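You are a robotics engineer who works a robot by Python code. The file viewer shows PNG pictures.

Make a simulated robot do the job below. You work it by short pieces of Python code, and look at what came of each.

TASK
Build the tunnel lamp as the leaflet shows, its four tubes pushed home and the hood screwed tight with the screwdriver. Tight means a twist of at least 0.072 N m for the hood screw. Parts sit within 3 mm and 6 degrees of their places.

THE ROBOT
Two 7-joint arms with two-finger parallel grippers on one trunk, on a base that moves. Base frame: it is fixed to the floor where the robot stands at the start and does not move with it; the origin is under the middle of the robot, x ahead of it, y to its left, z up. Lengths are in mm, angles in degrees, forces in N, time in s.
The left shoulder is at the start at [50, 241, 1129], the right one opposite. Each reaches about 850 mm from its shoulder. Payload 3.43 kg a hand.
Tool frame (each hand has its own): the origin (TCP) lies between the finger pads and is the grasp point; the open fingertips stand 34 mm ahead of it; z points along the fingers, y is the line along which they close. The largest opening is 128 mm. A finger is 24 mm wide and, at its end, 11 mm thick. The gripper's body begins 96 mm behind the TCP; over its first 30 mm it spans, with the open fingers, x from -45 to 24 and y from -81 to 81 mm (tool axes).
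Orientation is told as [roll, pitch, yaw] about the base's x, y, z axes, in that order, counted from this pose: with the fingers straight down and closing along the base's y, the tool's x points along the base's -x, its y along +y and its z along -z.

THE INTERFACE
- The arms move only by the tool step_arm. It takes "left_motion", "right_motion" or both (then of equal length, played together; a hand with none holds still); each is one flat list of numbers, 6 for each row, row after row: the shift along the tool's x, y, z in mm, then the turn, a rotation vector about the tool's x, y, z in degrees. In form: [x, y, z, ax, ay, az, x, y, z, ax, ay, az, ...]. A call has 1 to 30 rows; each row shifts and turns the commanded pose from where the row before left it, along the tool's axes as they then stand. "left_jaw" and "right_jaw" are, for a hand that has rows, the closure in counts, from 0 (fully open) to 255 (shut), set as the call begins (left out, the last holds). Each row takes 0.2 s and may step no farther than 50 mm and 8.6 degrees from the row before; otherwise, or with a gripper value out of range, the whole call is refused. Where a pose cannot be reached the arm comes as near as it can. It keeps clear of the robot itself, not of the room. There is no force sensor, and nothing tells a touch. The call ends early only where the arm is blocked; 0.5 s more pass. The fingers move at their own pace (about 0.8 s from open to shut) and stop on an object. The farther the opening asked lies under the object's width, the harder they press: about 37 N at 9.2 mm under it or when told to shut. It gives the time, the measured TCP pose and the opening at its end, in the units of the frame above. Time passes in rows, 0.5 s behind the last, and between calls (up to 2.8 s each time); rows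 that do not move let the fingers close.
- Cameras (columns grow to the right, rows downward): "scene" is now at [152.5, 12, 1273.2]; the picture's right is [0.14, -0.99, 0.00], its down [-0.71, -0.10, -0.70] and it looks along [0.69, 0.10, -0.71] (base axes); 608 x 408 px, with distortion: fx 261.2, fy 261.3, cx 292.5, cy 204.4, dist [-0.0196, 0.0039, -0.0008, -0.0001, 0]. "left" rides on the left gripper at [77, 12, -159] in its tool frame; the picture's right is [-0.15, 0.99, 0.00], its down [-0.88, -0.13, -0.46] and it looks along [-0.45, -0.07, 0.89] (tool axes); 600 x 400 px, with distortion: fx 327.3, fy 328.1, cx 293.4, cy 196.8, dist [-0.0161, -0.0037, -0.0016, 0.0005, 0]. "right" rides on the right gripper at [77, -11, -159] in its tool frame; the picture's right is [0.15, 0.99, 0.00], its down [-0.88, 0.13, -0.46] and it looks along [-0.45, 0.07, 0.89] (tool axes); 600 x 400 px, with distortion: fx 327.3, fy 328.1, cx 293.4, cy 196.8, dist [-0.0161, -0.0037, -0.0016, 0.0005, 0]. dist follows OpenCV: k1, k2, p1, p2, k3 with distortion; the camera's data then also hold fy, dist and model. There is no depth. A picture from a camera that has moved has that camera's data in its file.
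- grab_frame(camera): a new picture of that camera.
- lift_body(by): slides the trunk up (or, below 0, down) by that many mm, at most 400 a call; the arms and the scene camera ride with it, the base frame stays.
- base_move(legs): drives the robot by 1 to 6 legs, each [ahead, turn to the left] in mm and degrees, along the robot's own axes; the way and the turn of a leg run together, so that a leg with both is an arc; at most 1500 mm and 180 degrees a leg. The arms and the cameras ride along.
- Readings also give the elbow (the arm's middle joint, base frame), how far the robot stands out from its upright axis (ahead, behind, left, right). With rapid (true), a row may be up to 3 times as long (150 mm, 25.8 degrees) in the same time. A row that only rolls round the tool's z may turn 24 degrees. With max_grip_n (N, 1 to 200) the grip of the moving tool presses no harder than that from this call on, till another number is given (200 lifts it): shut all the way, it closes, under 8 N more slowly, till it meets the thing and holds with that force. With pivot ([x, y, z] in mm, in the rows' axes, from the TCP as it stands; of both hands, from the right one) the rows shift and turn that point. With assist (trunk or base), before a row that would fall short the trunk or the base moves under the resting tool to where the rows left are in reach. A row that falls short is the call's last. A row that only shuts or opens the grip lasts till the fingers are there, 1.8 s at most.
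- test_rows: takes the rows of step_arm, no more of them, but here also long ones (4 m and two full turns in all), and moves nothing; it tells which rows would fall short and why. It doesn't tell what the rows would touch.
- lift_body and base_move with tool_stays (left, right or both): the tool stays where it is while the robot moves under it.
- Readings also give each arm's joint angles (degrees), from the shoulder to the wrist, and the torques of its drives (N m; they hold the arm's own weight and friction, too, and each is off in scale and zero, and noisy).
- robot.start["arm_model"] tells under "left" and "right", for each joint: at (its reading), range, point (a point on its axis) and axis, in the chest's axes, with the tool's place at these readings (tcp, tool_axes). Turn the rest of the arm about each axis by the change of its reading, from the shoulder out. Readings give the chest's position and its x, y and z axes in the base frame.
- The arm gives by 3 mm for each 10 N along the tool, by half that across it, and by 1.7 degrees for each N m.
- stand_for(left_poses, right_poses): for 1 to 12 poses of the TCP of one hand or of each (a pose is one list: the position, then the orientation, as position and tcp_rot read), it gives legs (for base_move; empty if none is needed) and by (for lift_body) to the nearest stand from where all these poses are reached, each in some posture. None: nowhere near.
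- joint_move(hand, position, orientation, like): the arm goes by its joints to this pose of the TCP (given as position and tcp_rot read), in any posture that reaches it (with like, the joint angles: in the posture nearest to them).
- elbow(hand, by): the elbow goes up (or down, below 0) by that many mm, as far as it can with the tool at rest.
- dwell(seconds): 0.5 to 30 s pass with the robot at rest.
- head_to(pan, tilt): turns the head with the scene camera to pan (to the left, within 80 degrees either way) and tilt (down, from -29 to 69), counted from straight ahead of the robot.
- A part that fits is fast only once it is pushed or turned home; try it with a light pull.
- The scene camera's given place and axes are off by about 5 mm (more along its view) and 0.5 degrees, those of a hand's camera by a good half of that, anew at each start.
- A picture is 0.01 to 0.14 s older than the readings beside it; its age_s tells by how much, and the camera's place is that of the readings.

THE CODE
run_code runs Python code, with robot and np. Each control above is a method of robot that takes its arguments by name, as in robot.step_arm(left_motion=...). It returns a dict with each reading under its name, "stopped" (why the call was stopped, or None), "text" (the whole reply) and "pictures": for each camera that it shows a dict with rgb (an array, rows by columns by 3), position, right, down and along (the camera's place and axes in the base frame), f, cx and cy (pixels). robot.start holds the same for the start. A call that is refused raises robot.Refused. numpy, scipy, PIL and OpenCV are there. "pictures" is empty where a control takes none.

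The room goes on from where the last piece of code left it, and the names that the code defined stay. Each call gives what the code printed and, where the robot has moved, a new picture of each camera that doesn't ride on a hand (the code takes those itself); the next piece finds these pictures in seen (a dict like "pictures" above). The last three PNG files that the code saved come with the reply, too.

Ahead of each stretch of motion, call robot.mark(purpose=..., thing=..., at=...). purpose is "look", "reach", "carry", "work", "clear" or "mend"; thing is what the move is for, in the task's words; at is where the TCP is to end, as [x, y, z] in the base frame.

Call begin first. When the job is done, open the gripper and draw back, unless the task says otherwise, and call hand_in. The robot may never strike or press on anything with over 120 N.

Request:
begin()

```text
The code runs in /workdir/runs/start0.
clock: 0.0
left_position: [341.4, 277.0, 1166.8]
left_tcp_rot: [0.1, -0.1, 0.0]
left_grip_width: 128.1
left_joint angles: [-10.0, 134.4, 40.3, 105.4, -40.9, 97.4, -140.9]
left_joint torques: [5.9, 5.47, 4.19, -5.25, 0.0, 0.06, 0.05]
left_elbow: [102.9, 454.9, 1349.8]
right_position: [299.5, -61.3, 1074.7]
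right_tcp_rot: [0.0, 0.0, 0.1]
right_grip_width: 127.9
right_joint angles: [100.0, 20.4, -62.9, 116.0, -66.6, 112.4, -77.4]
right_joint torques: [12.2, 0.27, 5.27, -0.6, -0.09, 0.07, 0.0]
right_elbow: [339.2, -329.2, 1188.1]
trunk travel left (down, up): [-300.0, 101.0]
robot x, y, heading: [0.6, -3.9, -0.1]
stands out: [404.0, 280.0, 529.0, 397.0]
chest position: [1.1, -0.7, 1129.4]
chest axes: [[1.0, 0.0, 0.0], [0.0, 1.0, 0.0], [0.0, 0.0, 1.0]]
head pan, tilt: [8.3, 45.5]
at 0 s; pictures: scene
```

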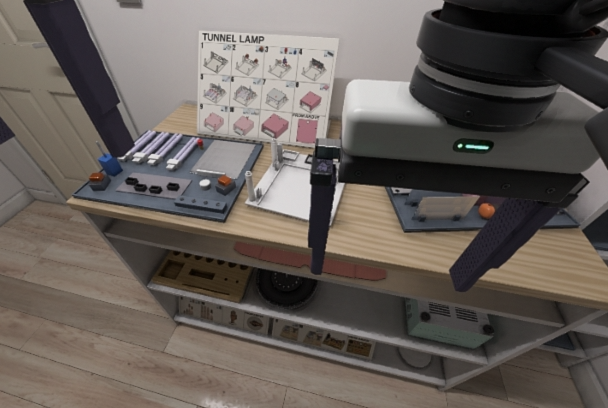

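```python
import numpy as np, cv2
from PIL import Image
print(robot.start.keys())
print(robot.start['arm_model'])
def save(p,name,s=2,crop=None):
    im=Image.fromarray(p['rgb'])
    if crop: im=im.crop(crop)
    im=im.resize((int(im.width*s),int(im.height*s)),Image.LANCZOS); im.save(name)
P={}
for c in ['scene','left','right']:
    r=robot.grab_frame(camera=c)
    print(r['text'])
    P[c]=r['pictures'][c]
    print({k:v for k,v in P[c].items() if k!='rgb'})
    save(P[c],c+'.png')
```

```text
dict_keys(['stopped', 'text', 'clock', 'left_position', 'left_tcp_rot', 'left_grip_width', 'left_joint angles', 'left_joint torques', 'left_elbow', 'right_position', 'right_tcp_rot', 'right_grip_width', 'right_joint angles', 'right_joint torques', 'right_elbow', 'trunk travel left (down, up)', 'robot x, y, heading', 'stands out', 'chest position', 'chest axes', 'head pan, tilt', 'pictures', 'arm_model'])
{'left': {'at': [-10.03, 134.38, 40.28, 105.36, -40.91, 97.36, -140.91], 'range': [[-66.0, 170.0], [-23.0, 147.0], [-147.0, 147.0], [2.0, 144.0], [-164.0, 164.0], [-115.0, 115.0], [-172.0, 172.0]], 'point': [[50.0, 176.8, 0.0], [50.0, 241.2, 0.0], [61.3, 307.6, 64.0], [104.4, 453.7, 219.9], [185.0, 405.0, 247.3], [342.1, 277.5, 273.4], [342.1, 277.5, 218.4]], 'axis': [[0.0, -1.0, 0.0], [0.9847, 0.0, -0.1741], [-0.1218, -0.7147, -0.6887], [0.5417, 0.5335, -0.6495], [-0.7697, 0.6253, -0.1283], [0.6306, 0.7761, 0.0], [-0.0001, 0.0001, 1.0]], 'slides': [False, False, False, False, False, False, False], 'tcp': [342.1, 277.4, 37.4], 'tool_axes': [[-1.0, 0.0001, -0.0001], [0.0001, 1.0, -0.0001], [0.0001, -0.0001, -1.0]]}, 'right': {'at': [99.97, 20.38, -62.86, 116.04, -66.62, 112.39, -77.36], 'range': [[-66.0, 170.0], [-23.0, 147.0], [-147.0, 147.0], [2.0, 144.0], [-164.0, 164.0], [-115.0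, 115.0], [-172.0, 172.0]], 'point': [[50.0, -176.7, 0.0], [50.0, -241.1, 0.0], [135.9, -273.5, 15.1], [340.7, -332.4, 60.4], [339.9, -244.7, 104.3], [298.7, -60.6, 181.9], [298.7, -60.6, 126.9]], 'axis': [[0.0, -1.0, 0.0], [0.1732, 0.0, -0.9849], [0.9232, -0.3482, 0.1624], [-0.3106, -0.4275, 0.849], [-0.202, 0.9024, 0.3806], [-0.9758, -0.2186, 0.0004], [-0.0003, -0.0004, -1.0]], 'slides': [False, False, False, False, False, False, False], 'tcp': [298.6, -60.7, -54.1], 'tool_axes': [[-1.0, 0.0003, 0.0003], [0.0003, 1.0, -0.0004], [-0.0003, -0.0004, -1.0]]}}
taken
{'position': array([ 152.5,   12. , 1273.2]), 'right': array([ 0.1446, -0.9895,  0.    ]), 'down': array([-0.7059, -0.1031, -0.7008]), 'along': array([ 0.6934,  0.1013, -0.7134]), 'f': 261.2, 'cx': 292.5, 'cy': 204.4, 'fy': 261.3, 'dist': array([-0.0196,  0.0039, -0.0008, -0.0001,  0.    ]), 'model': 'radial', 'age_s': 0.136}
taken
{'position': array([ 264.7,  288.8, 1324.6]), 'right': array([1.475e-01, 9.891e-01, 8.000e-04]), 'down': array([ 0.8802, -0.1317,  0.4561]), 'along': array([ 0.4512, -0.0666, -0.89  ]), 'f': 327.3, 'cx': 293.4, 'cy': 196.8, 'fy': 328.1, 'dist': array([-0.0161, -0.0037, -0.0016,  0.0005,  0.    ]), 'model': 'radial', 'age_s': 0.139}
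taken
{'position': array([ 220.1,  -73. , 1233.2]), 'right': array([-1.466e-01,  9.892e-01,  2.000e-04]), 'down': array([0.881 , 0.1305, 0.4548]), 'along': array([ 0.4499,  0.0669, -0.8906]), 'f': 327.3, 'cx': 293.4, 'cy': 196.8, 'fy': 328.1, 'dist': array([-0.0161, -0.0037, -0.0016,  0.0005,  0.    ]), 'model': 'radial', 'age_s': 0.136}
at 0 s; pictures: scene.png, left.png, right.png
```

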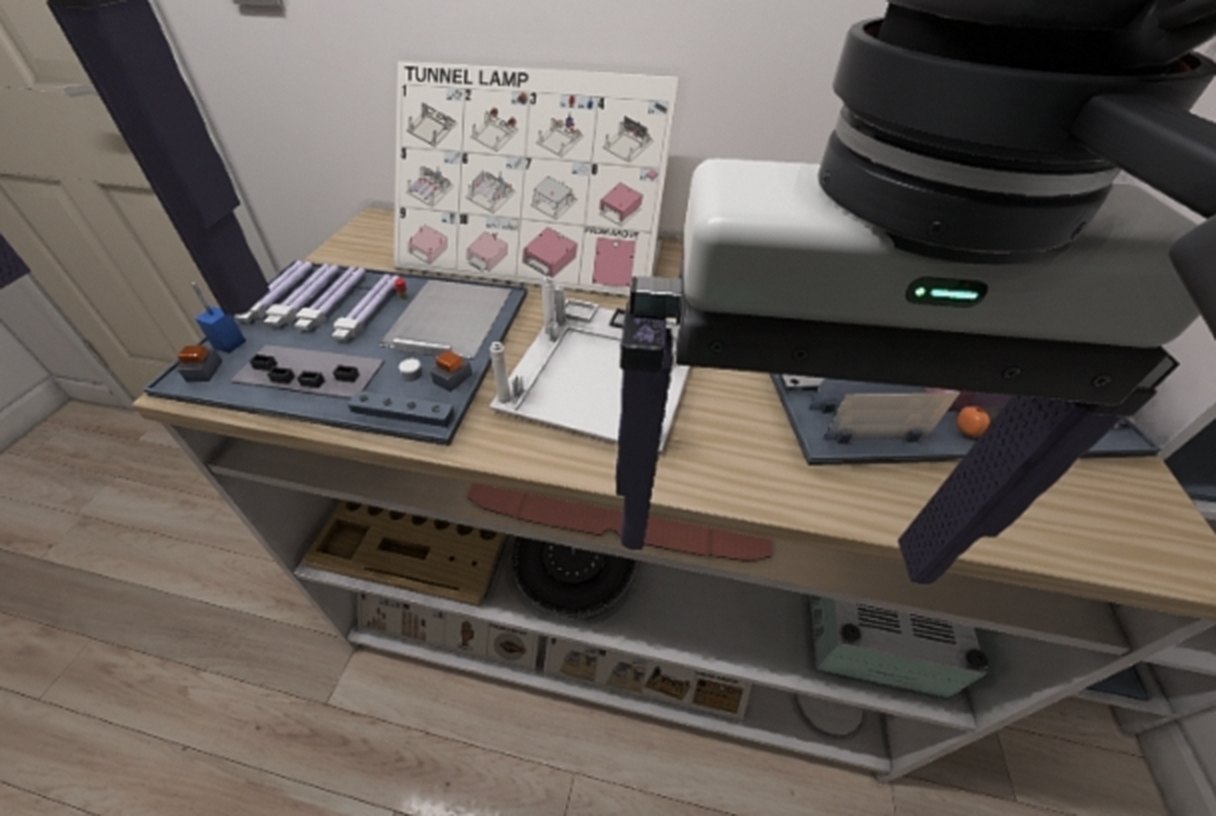

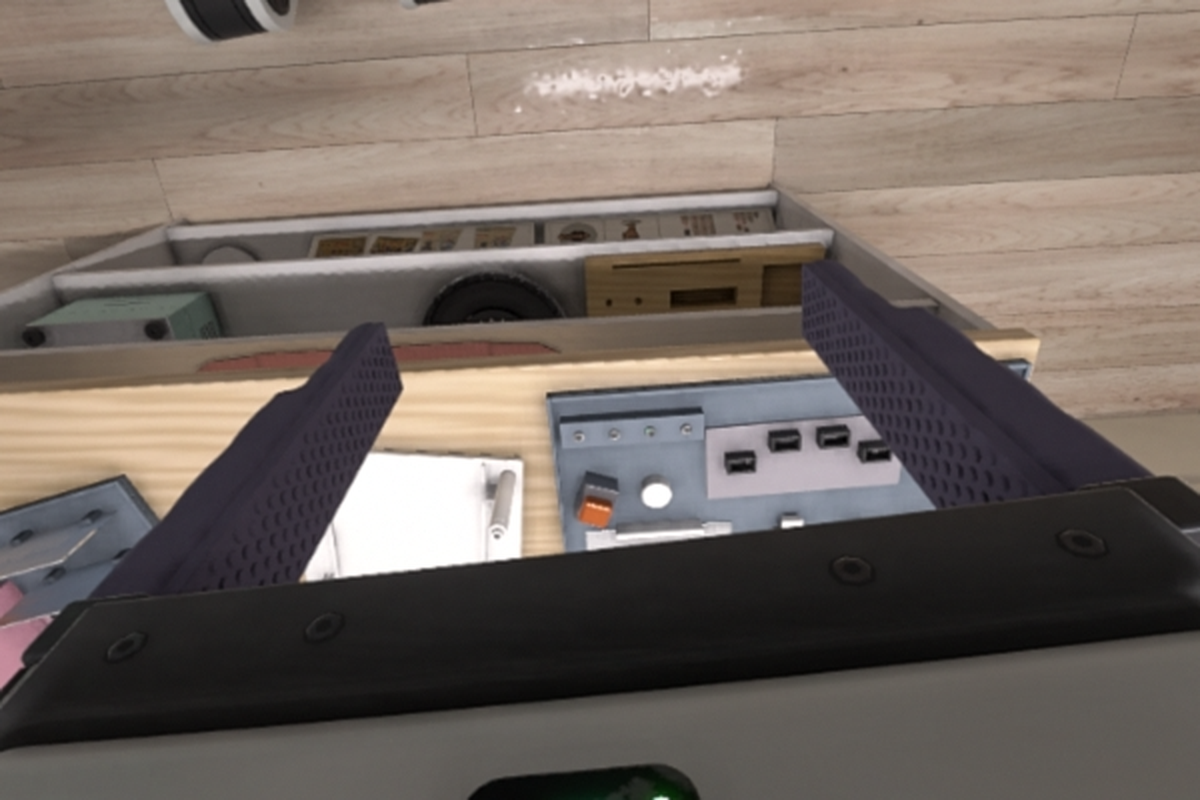

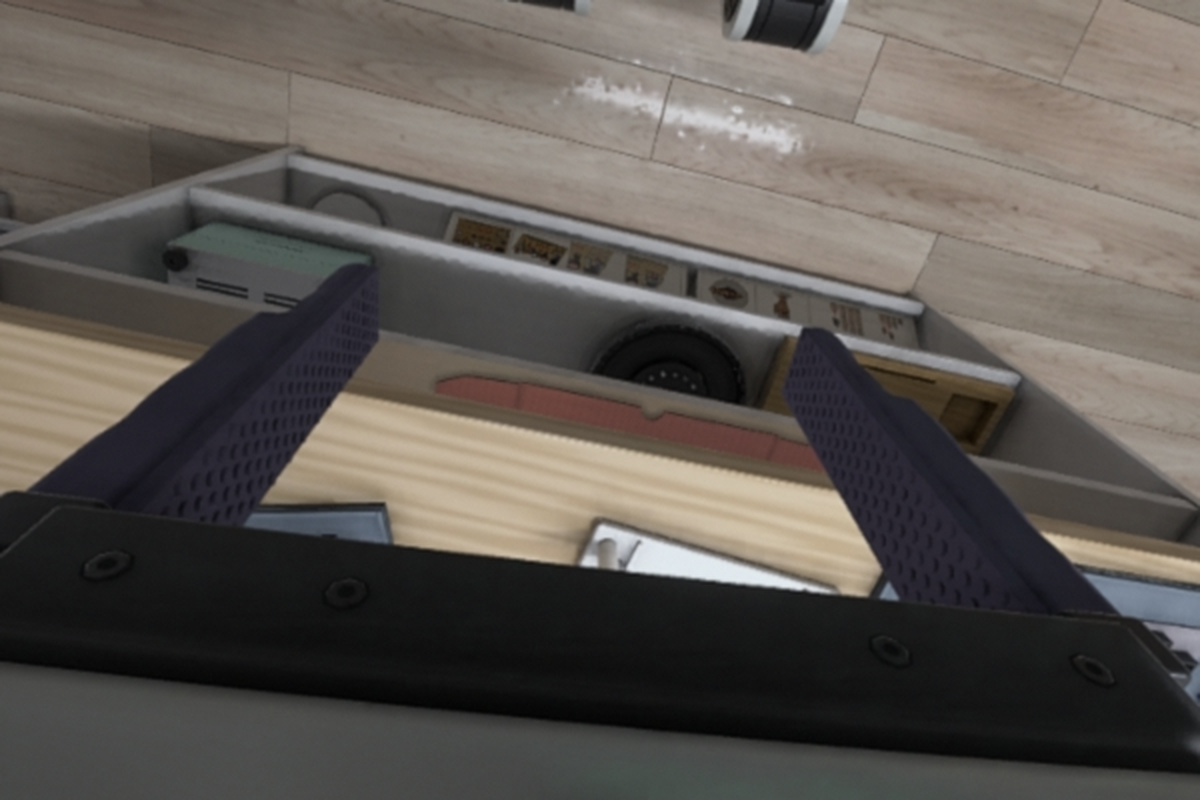

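```python
from scipy.spatial.transform import Rotation as Rot
def Kd(p): return np.array([[p['f'],0,p['cx']],[0,p['fy'],p['cy']],[0,0,1.]]), np.array(p['dist'],float)
def Rc(p): return np.array([p['right'],p['down'],p['along']],float).T
def ray(p,u,v):
    K,d=Kd(p); n=cv2.undistortPoints(np.array([[[u,v]]],float),K,d)[0,0]
    r=Rc(p)@np.array([n[0],n[1],1.]); return np.array(p['position'],float), r/np.linalg.norm(r)
def onz(p,u,v,z):
    o,r=ray(p,u,v); return o+r*(z-o[2])/r[2]
def proj(p,X):
    X=np.atleast_2d(np.array(X,float)); K,d=Kd(p)
    Xc=(X-p['position'])@Rc(p)
    uv,_=cv2.projectPoints(Xc,np.zeros(3),np.zeros(3),K,d); return uv[:,0,:]
def tri(obs):
    A=np.zeros((3,3));b=np.zeros(3)
    for p,u,v in obs:
        o,r=ray(p,u,v); M=np.eye(3)-np.outer(r,r); A+=M;b+=M@o
    X=np.linalg.solve(A,b)
    return X,[np.round(proj(p,X)[0]-[u,v],1) for p,u,v in obs]
np.set_printoptions(precision=1,suppress=True)
S=P['scene'];L=P['left'];Rr=P['right']
print(tri([(S,449/2,443/2),(L,547/2,394/2)]))
print(tri([(S,408/2,366/2),(L,656/2,494/2)]))
print(tri([(S,137/2,402/2),(L,1036/2,340/2)]))
print(tri([(S,809/2,463/2),(L,124/2,476/2),(Rr,385/2,505/2)]))
save(S,'a.png',8,(190,25,345,150))
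save(S,'b.png',5,(60,120,360,235))
```

```text
(array([510.8, 218.5, 828.1]), [array([ 0.2, -0.3]), array([ 0.1, -0.5])])
(array([610.4, 300.2, 849. ]), [array([ 0.6, -1. ]), array([ 0.4, -1.6])])
(array([525.9, 631.8, 819. ]), [array([ 0.5, -0.4]), array([ 0.4, -0.9])])
(array([ 535.9, -178. ,  832.8]), [array([ 0.9, -0.4]), array([0.3, 0.2]), array([ 1.2, -0.9])])
at 0 s; pictures: a.png, b.png
```

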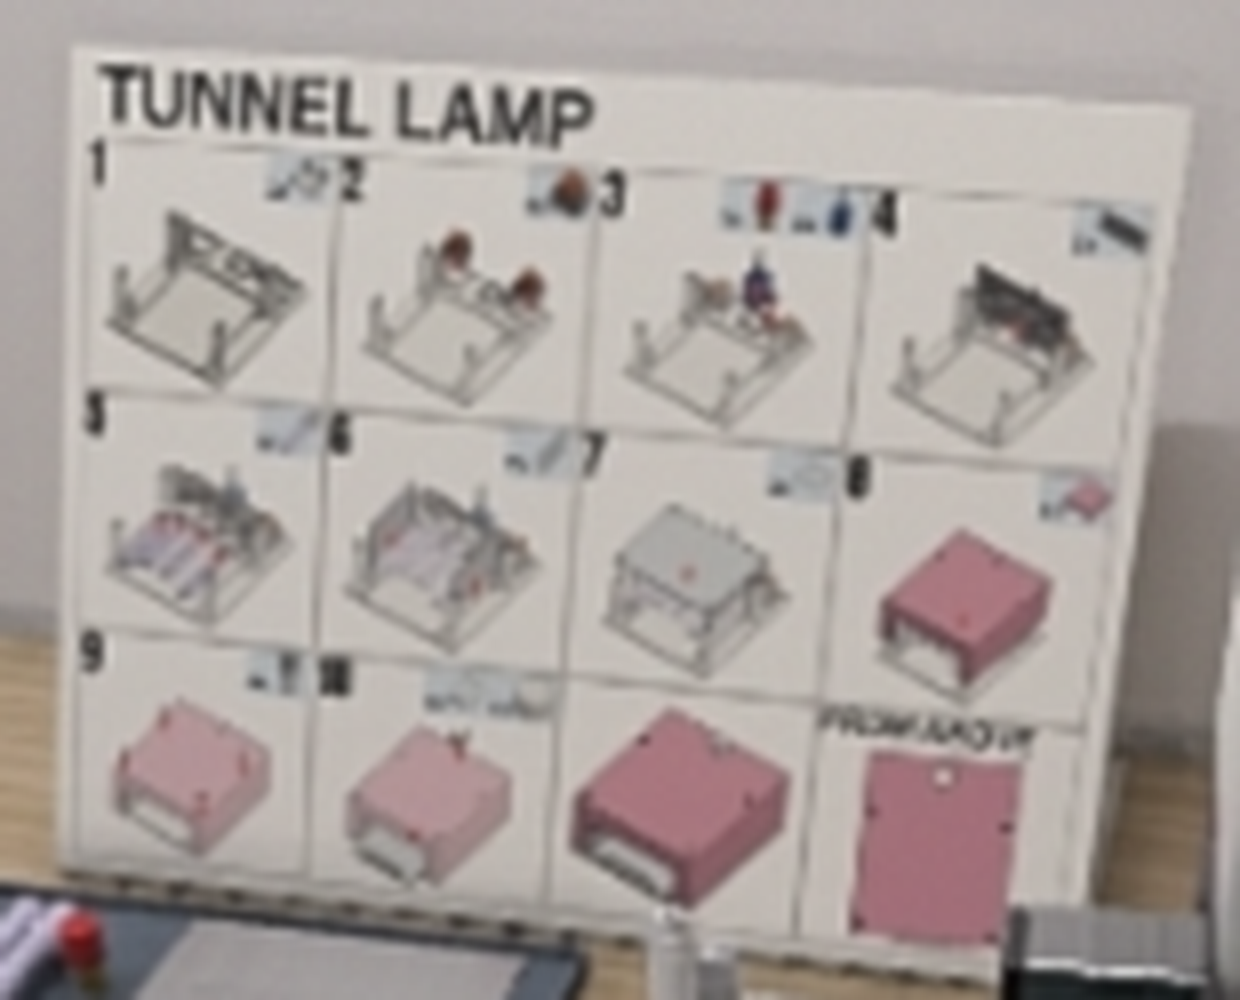

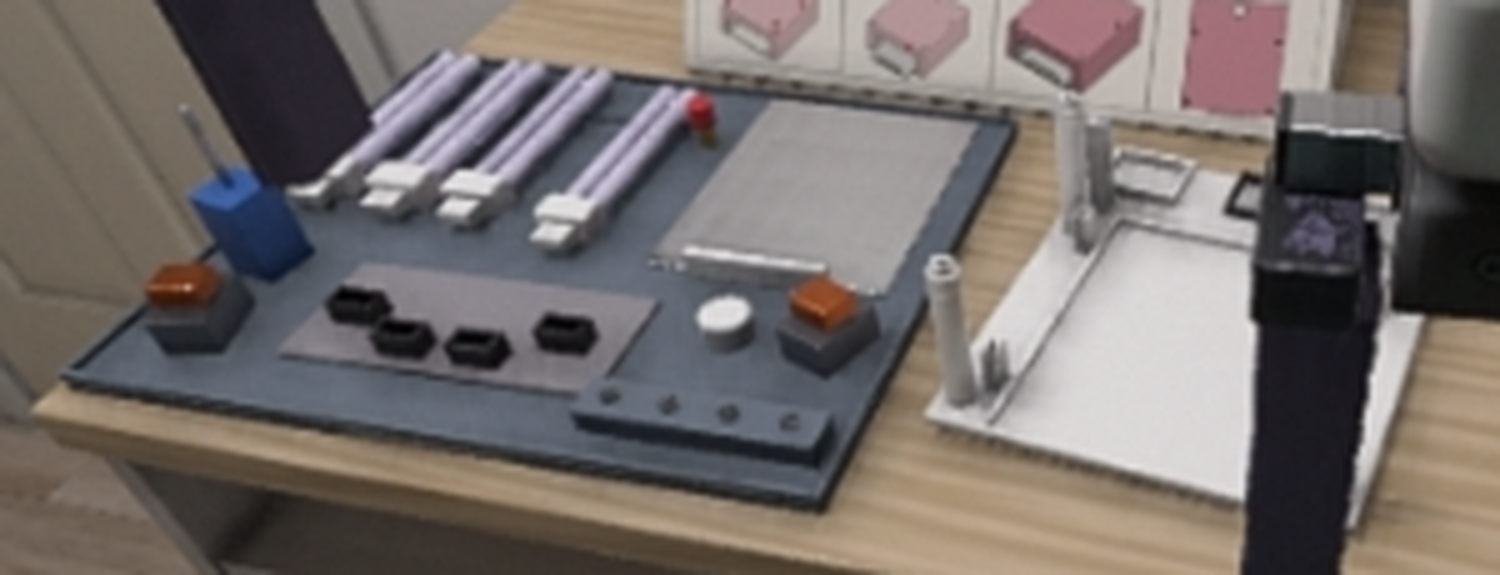

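```python
for n,(u,v) in dict(leafBL=(197.5,134),leafBR=(315,147),benchFL=(68,201),benchF2=(450,291),benchF3=(600,303),benchBL=(183,104),trayFL=(74,195),trayFR=(225,221),trayBR=(263,144),trayBL=(150,131),baseFL=(246,204),baseFR=(333,224),baseBL=(281,150),tray2FL=(404,231),tray2FR=(579,226)).items():
    print(n,onz(S,u,v,825))
print('wheel',onz(L,235/2,42/2,40),onz(Rr,785/2,50/2,40))
print('shelf foot',onz(S,352/2,645/2,0),onz(S,890/2,780/2,0))
for x in [830,860,890,920]:
    for (u,v) in [(199,31),(338.5,38)]:
        o,r=ray(S,u,v); print(o+r*(x-o[0])/r[0],end=' ')
    print()
print(robot.stand_for(left_poses=[[780,500,860,0,0,0],[600,550,860,0,0,0],[750,50,880,0,0,0]],right_poses=[[750,50,880,0,0,0],[700,-400,880,0,0,0]]))
```

```text
leafBL [863.5 431.3 825. ]
leafBR [842.4  43.  825. ]
benchFL [519.2 625.  825. ]
benchF2 [ 410.1 -241.1  825. ]
benchF3 [ 422.9 -502.4  825. ]
benchBL [1068.3  576.8  825. ]
trayFL [540.8 625.8 825. ]
trayFR [513.8 219.4 825. ]
trayBR [835.7 204.7 825. ]
trayBL [859.7 597.7 825. ]
baseFL [573.2 186.7 825. ]
baseFR [540.3 -23.1 825. ]
baseBL [811.3 143.4 825. ]
tray2FL [ 542.5 -178.3  825. ]
tray2FR [ 613.3 -575.7  825. ]
wheel [ 146.9 -312.9   40. ] [159.3 242.9  40. ]
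shelf foot [530.3 627.3   0. ] [ 433.8 -572.7    0. ]
[ 830.   333.  1124.4] [ 830.     7.3 1120.4] 
[ 860.   347.2 1117.8] [ 860.     7.1 1113.6] 
[ 890.   361.4 1111.3] [ 890.     6.9 1106.8] 
[ 920.   375.7 1104.7] [ 920.     6.7 1100.1] 
{'stopped': None, 'text': 'legs: None\nby: None', 'legs': None, 'by': None, 'pictures': {}}
at 0 s; pictures: scene
```

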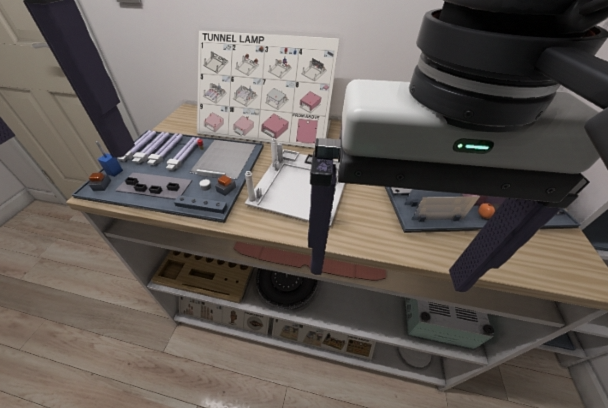

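```python
from scipy.interpolate import PchipInterpolator
from scipy.spatial.transform import Slerp
import pickle
R0=np.diag([-1.,1,-1])
def RM(rpy): return Rot.from_euler('xyz',rpy,degrees=True).as_matrix()@R0
def RPY(R): return Rot.from_matrix(R@R0).as_euler('xyz',degrees=True)
ST={'r':robot.start}; CMD={}; LOG=[]; PICS={}
def meas(h,r=None):
    r=r or ST['r']; return np.array(r[h+'_position'],float),RM(r[h+'_tcp_rot'])
def sync(h=None):
    for k in ([h] if h else ['left','right']): CMD[k]=meas(k)
def upd(r):
    if 'left_position' in r: ST['r']=r; LOG.append({k:v for k,v in r.items() if k!='pictures'})
    return r
def show(hs=('left','right')):
    r=ST['r']
    for h in hs:
        p,R=meas(h); c,Rc_=CMD[h]
        print(h,'pos',p,'rot',np.array(r[h+'_tcp_rot']),'w',r[h+'_grip_width'],'| meas-cmd',p-c,Rot.from_matrix(R@Rc_.T).as_rotvec(degrees=True),'\n   q',r[h+'_joint angles'],'tau',r[h+'_joint torques'])
    print('t',r['clock'],'stopped',r['stopped'],'chest',r['chest position'])
def snap(c,name=None):
    r=robot.grab_frame(camera=c); p=r['pictures'][c]; p=dict(p); p['cam']=c
    if c!='scene':
        p['tcp']=meas(c); p['cmd']=CMD[c]; p['w']=ST['r'][c+'_grip_width']
    if name: PICS[name]=p
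    return p
def sample(start,wps,v=40,w=7,n=None,ease=True):
    ps=[start[0]]+[np.array(a[0],float) for a in wps]
    Rs=[start[1]]+[(RM(a[1]) if np.ndim(a[1])==1 else a[1]) for a in wps]
    T=[0]
    for i in range(len(wps)):
        vi=wps[i][2] if len(wps[i])>2 else v
        T.append(T[-1]+max(np.linalg.norm(ps[i+1]-ps[i])/vi,np.degrees(Rot.from_matrix(Rs[i].T@Rs[i+1]).magnitude())/w,1e-3))
    T=np.array(T); ps=np.array(ps)
    f=PchipInterpolator(T,ps) if len(wps)>1 else (lambda t: ps[0]+np.outer(t/T[-1],ps[1]-ps[0]))
    sl=Slerp(T,Rot.from_matrix(np.array(Rs)))
    N=n or max(1,int(np.ceil(T[-1]+(1.5 if ease and T[-1]>1.5 else 0))))
    while True:
        sp=np.ones(N)
        if ease and N>=4: sp[0]=.45;sp[-1]=.35; sp[-2]=.75
        t=np.clip(np.cumsum(sp)/sp.sum()*T[-1],0,T[-1])
        out=list(zip(f(t),sl(t).as_matrix()))
        rw=np.array(torows(start,out)).reshape(-1,6)
        if n or (np.linalg.norm(rw[:,:3],axis=1).max()<49 and np.linalg.norm(rw[:,3:],axis=1).max()<8.5): return out
        N+=1
def torows(start,poses):
    rows=[];p,R=start
    for q,Q in poses:
        rows+=list(R.T@(q-p))+list(Rot.from_matrix(R.T@Q).as_rotvec(degrees=True)); p,R=q,Q
    return [float(x) for x in rows]
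def go(left=None,right=None,lj=None,rj=None,v=40,w=7,test=False,quiet=False,pad=0,**kw):
    W={h:x for h,x in (('left',left),('right',right)) if x is not None}
    N=max(len(sample(CMD[h],W[h],v,w)) for h in W)
    PS={h:sample(CMD[h],W[h],v,w,n=N) for h in W}
    for h in W: PS[h]+= [PS[h][-1]]*pad
    N+=pad
    if test:
        k=max(1,int(np.ceil(N/30))); idx=list(range(N-1,-1,-k))[::-1]
        r=robot.test_rows(**{h+'_motion':torows(CMD[h],[PS[h][i] for i in idx]) for h in W}); print(N,r['text']); return r
    for i in range(0,N,30):
        a={h+'_motion':torows(CMD[h],PS[h][i:i+30]) for h in W}
        if lj is not None and 'left' in W: a['left_jaw']=int(lj)
        if rj is not None and 'right' in W: a['right_jaw']=int(rj)
        r=upd(robot.step_arm(**a,**kw))
        for h in W: CMD[h]=PS[h][i:i+30][-1]
        if r['stopped']: print('STOPPED',r['stopped']); print(r['text']); break
    if not quiet: show(tuple(W))
    return r
robot.mark(purpose='reach',thing='the bench with the lamp parts',at=[541,277,1167])
r=upd(robot.base_move(legs=[[200,0]])); print(r['text']); sync()
```

```text
clock: 1.9
left_position: [541.5, 278.4, 1164.9]
left_tcp_rot: [0.1, -0.1, 0.1]
left_grip_width: 128.1
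left_joint angles: [-10.0, 134.4, 40.3, 105.4, -40.9, 97.4, -140.9]
left_joint torques: [5.94, 5.1, 4.13, -5.57, 0.01, 0.1, 0.03]
left_elbow: [302.8, 453.0, 1352.1]
right_position: [498.6, -60.6, 1073.3]
right_tcp_rot: [0.0, 0.0, 0.2]
right_grip_width: 127.9
right_joint angles: [100.0, 20.4, -62.9, 116.0, -66.6, 112.4, -77.4]
right_joint torques: [12.03, 0.64, 5.07, -1.11, -0.02, 0.06, -0.13]
right_elbow: [538.6, -332.8, 1190.7]
trunk travel left (down, up): [-300.0, 101.0]
robot x, y, heading: [199.4, 0.8, -0.1]
stands out: [404.0, 280.0, 529.0, 397.0]
chest position: [198.7, -0.2, 1128.8]
chest axes: [[1.0, 0.0016, -0.0003], [-0.0016, 1.0, 0.0], [0.0003, 0.0, 1.0]]
head pan, tilt: [8.3, 45.5]
at 2 s; pictures: scene
```

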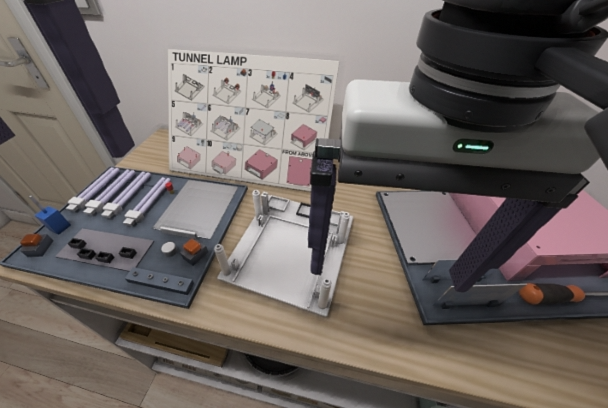

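```python
PICS['S0']=S; PICS['L0']=L; PICS['R0']=Rr
S1=snap('scene','S1'); L1=snap('left','L1'); R1=snap('right','R1')
print(tri([(S,199,31),(S1,168.5,49.5)]), tri([(S,338.5,38),(S1,339,61)]))
save(S1,'scene.png',2.5)
for p,n in ((L1,'left.png'),(R1,'right.png')):
    Image.fromarray(p['rgb'][::-1,::-1]).resize((1200,800),Image.LANCZOS).save(n)
go(left=[([790,215,1050],[0,-45,0])],right=[([690,-330,1120],[0,0,0])],test=True)
```

```text
(array([1037.5,  431.5, 1079.2]), [array([-0.1, -0.1]), array([0.1, 0.1])]) (array([ 986.6,    4.4, 1085.3]), [array([ 0.7, -0.1]), array([-0.8,  0.1])])
10 every row is in reach
at 2 s; pictures: scene, scene.png, left.png, right.png
```

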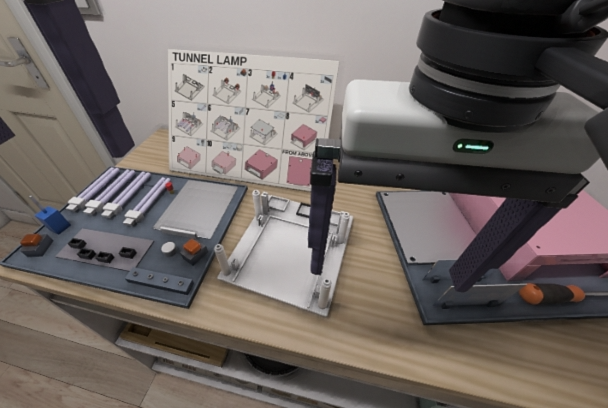

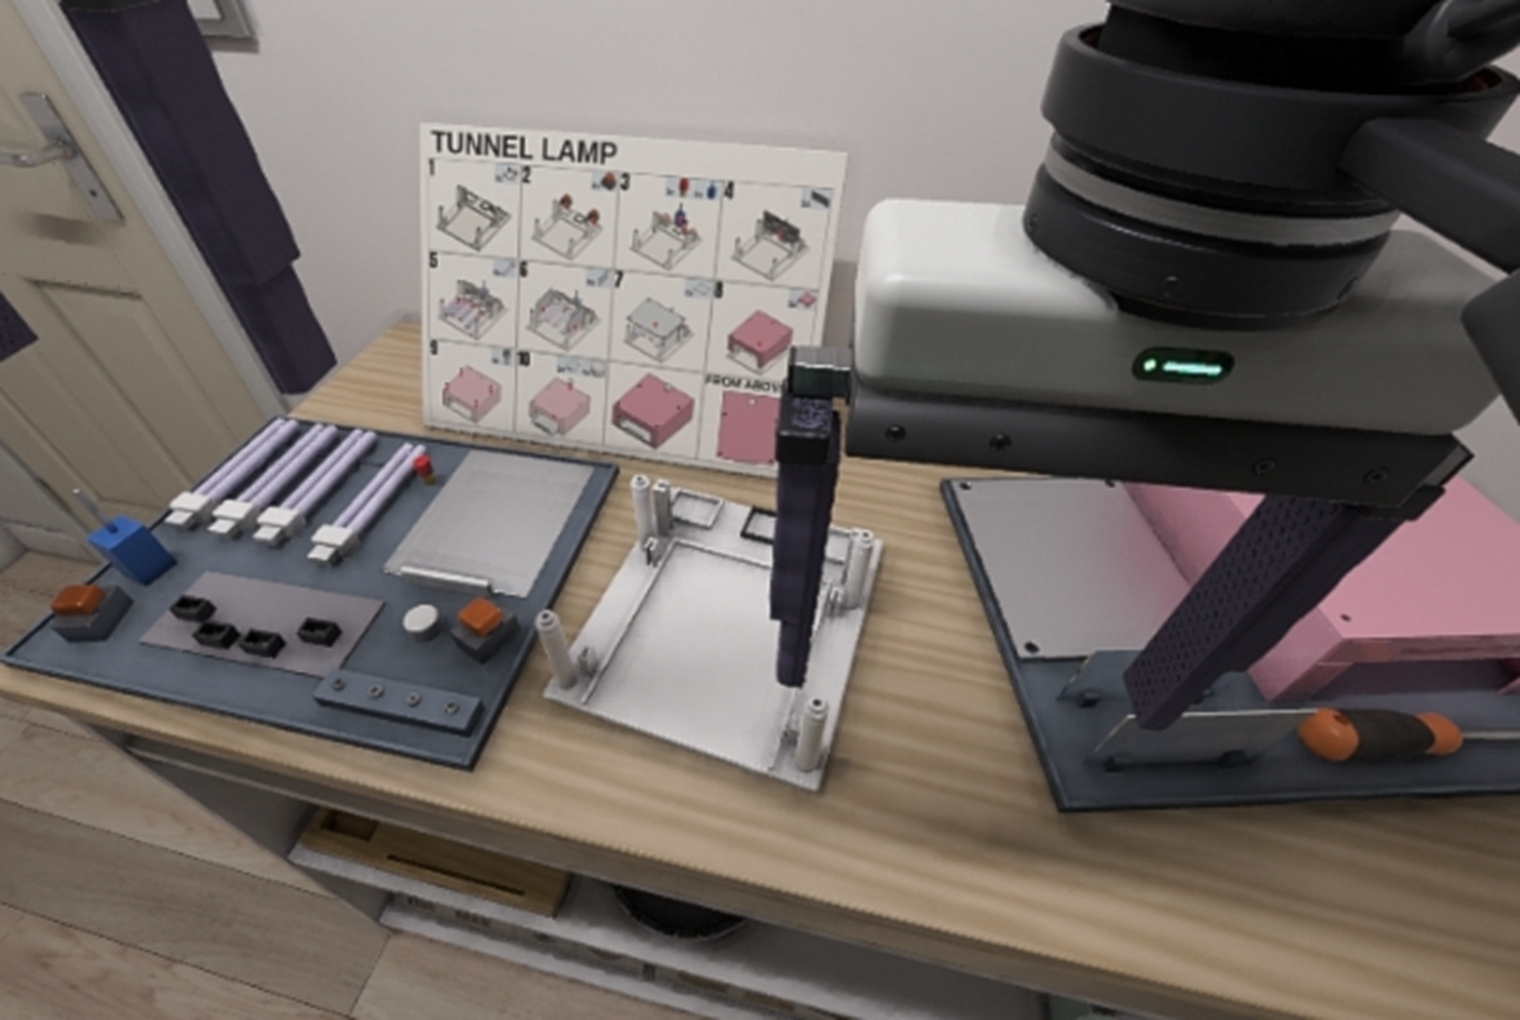

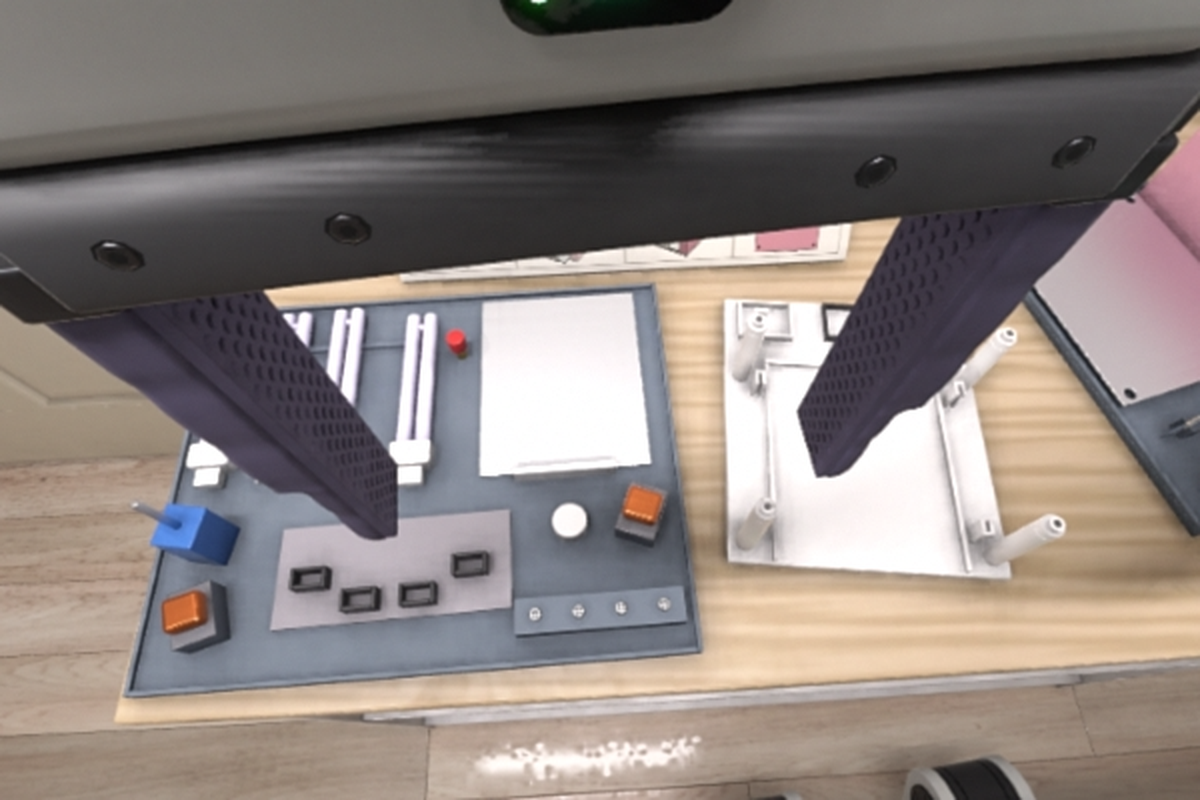

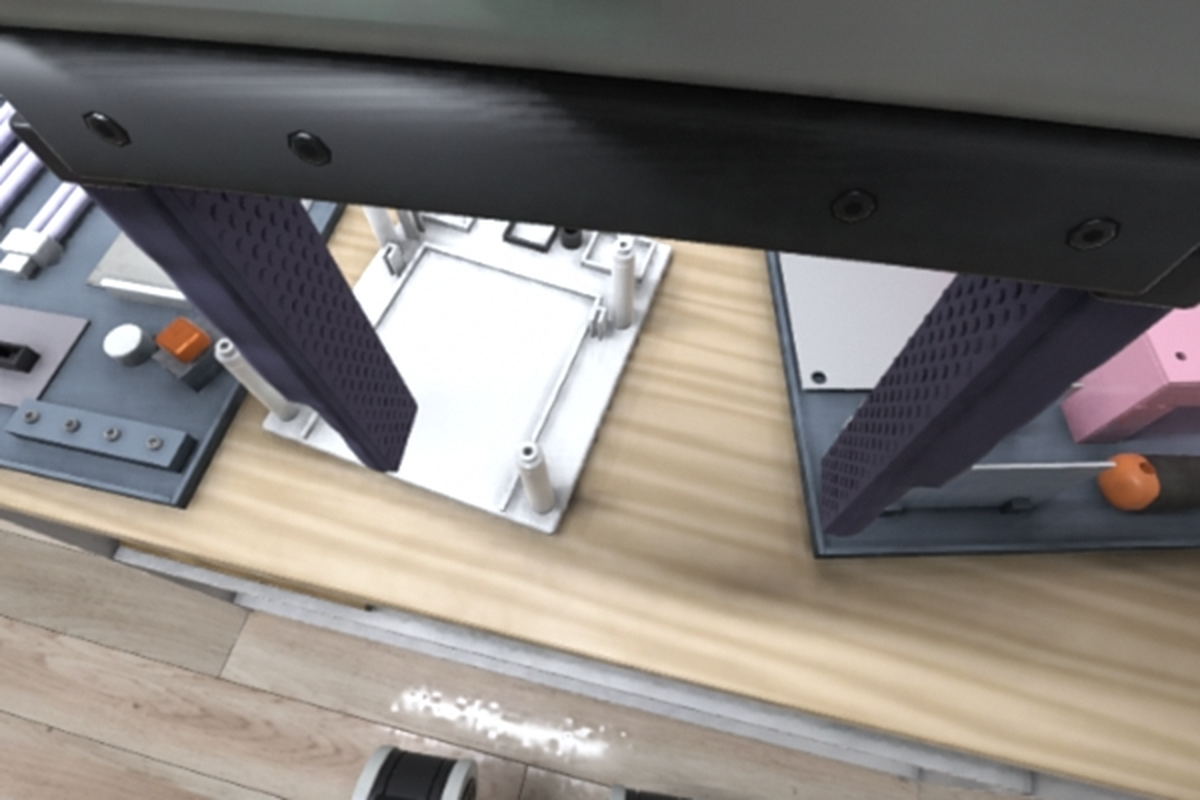

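```python
def flip(p,name,s=2,crop=None,gain=None):
    a=p['rgb'][::-1,::-1] if p.get('cam','scene')!='scene' else p['rgb']
    im=Image.fromarray(np.ascontiguousarray(a))
    if crop: im=im.crop(crop)
    im=im.resize((int(im.width*s),int(im.height*s)),Image.BICUBIC); im.save(name)
robot.mark(purpose='look',thing='the leaflet and the parts',at=[870,232,1100])
W=dict(left=[([870,232,1100],[0,-66,-3])],right=[([640,-370,1140],[0,0,0])])
go(**W,test=True); go(**W)
p=snap('left','Lleaf1'); flip(p,'left.png',2.5)
p=snap('right','R2'); flip(p,'right.png',2.5)
```

```text
11 every row is in reach
left pos [ 871.1  231.5 1100.5] rot [ -0.3 -65.8  -2.6] w 128.1 | meas-cmd [ 1.1 -0.5  0.5] [-0.1  0.2  0.1] 
   q [-48.5, 139.0, 46.5, 102.3, -135.1, 39.6, -91.2] tau [10.85, 2.58, 6.49, -3.66, -0.49, 0.12, 0.13]
right pos [ 636.1 -367.9 1141.5] rot [0.  0.1 0.2] w 127.9 | meas-cmd [-3.9  2.1  1.5] [-0.   0.1  0.2] 
   q [131.7, 56.5, -102.9, 84.8, -68.7, 114.0, -149.8] tau [11.6, -5.12, 5.6, -0.66, -0.18, 0.05, -0.01]
t 4.6 stopped None chest [199.1, 0.2, 1127.3]
at 5 s; pictures: scene, left.png, right.png
```

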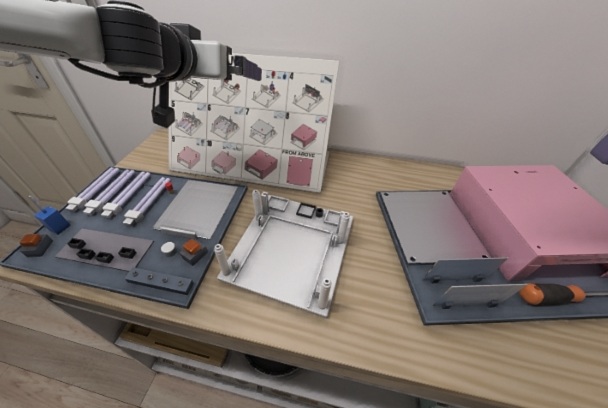

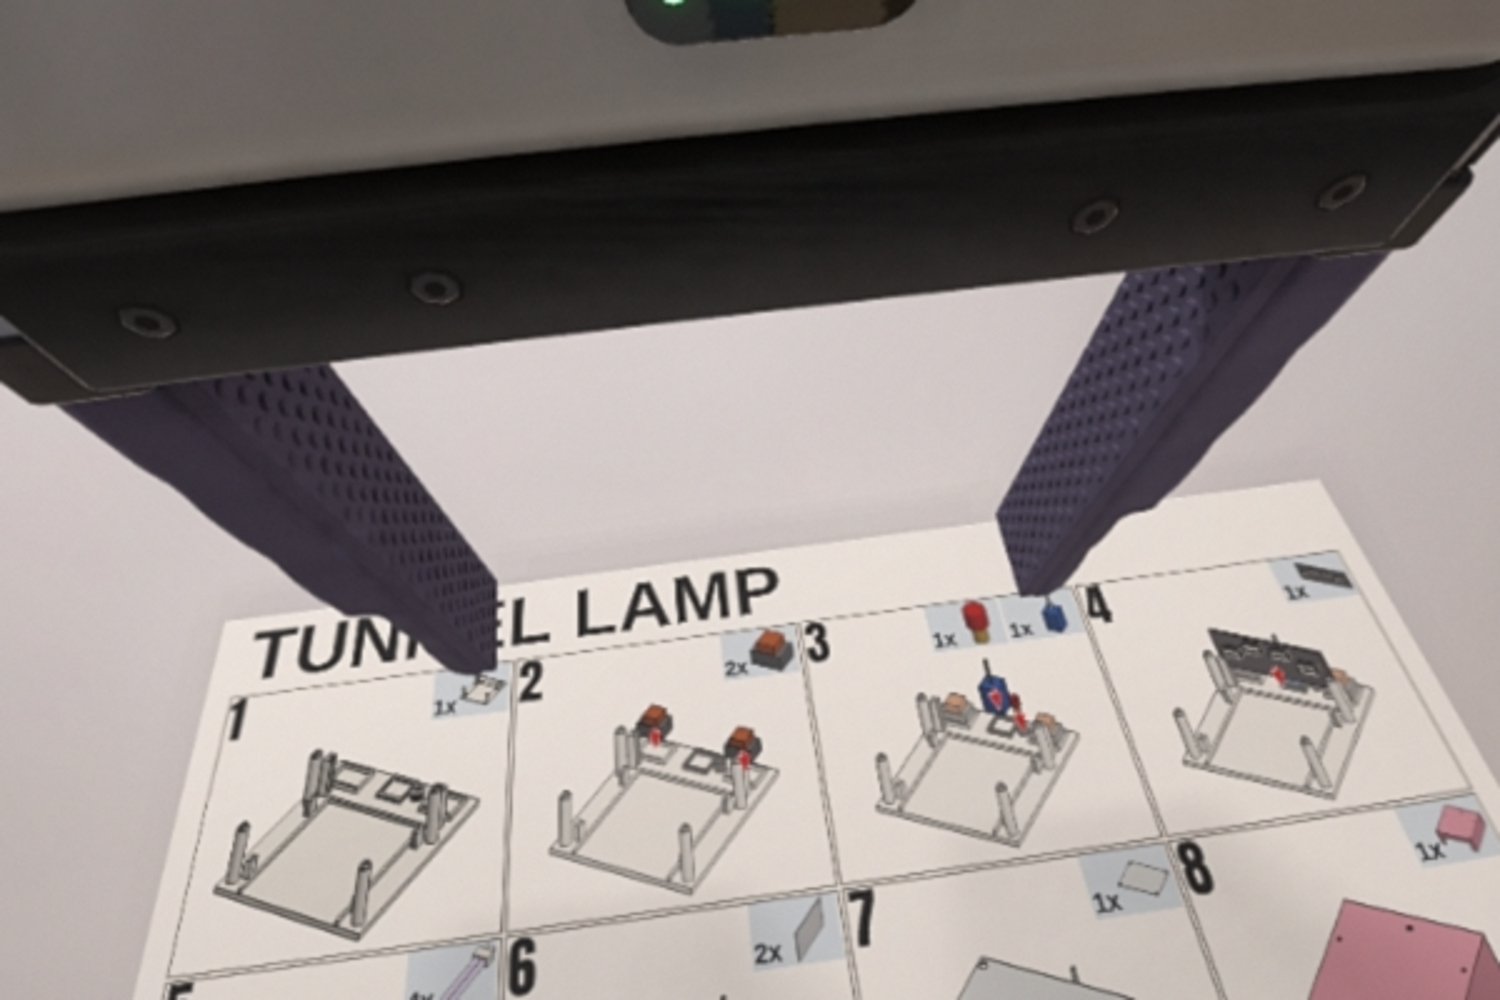

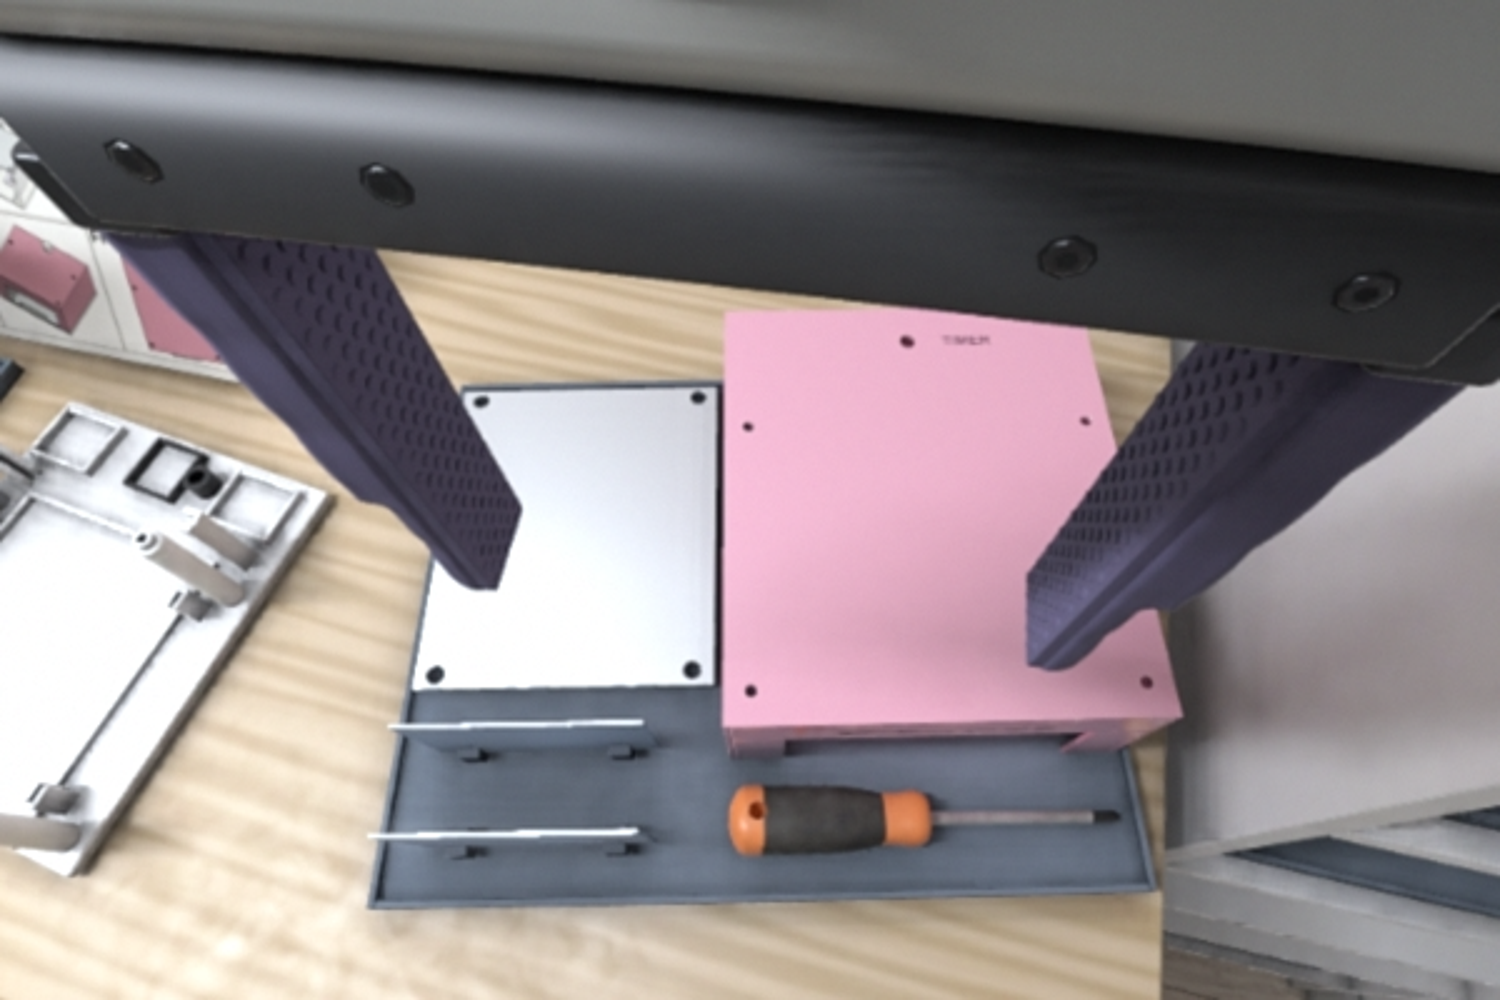

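```python
flip(PICS['Lleaf1'],'a.png',5,(270,215,590,350))
go(left=[([868,232,1052],[0,-49,-3])])
p=snap('left','Lleaf2'); flip(p,'b.png',3.0,(30,130,600,400))
go(left=[([850,232,1003],[0,-32,-3])])
p=snap('left','Lleaf3'); flip(p,'c.png',3.0,(30,130,600,400))
```

```text
left pos [ 868.5  230.7 1052.1] rot [ -0.3 -49.2  -2.8] w 128.1 | meas-cmd [ 0.5 -1.3  0.1] [-0.2 -0.2 -0. ] 
   q [-49.9, 144.0, 45.6, 93.4, -103.4, 39.5, -115.8] tau [11.58, 2.31, 5.88, -4.15, -0.41, -0.39, 0.1]
t 5.8 stopped None chest [199.2, 0.1, 1127.0]
left pos [ 849.1  231.2 1003.5] rot [ -0.3 -31.9  -3.1] w 128.1 | meas-cmd [-0.9 -0.8  0.5] [-0.2  0.1 -0.3] 
   q [-56.5, 146.6, 50.8, 83.4, -81.4, 50.8, -136.5] tau [11.97, 1.83, 5.86, -3.96, -0.27, -0.48, 0.06]
t 7.2 stopped None chest [199.1, 0.1, 1127.2]
at 7 s; pictures: scene, a.png, b.png, c.png
```

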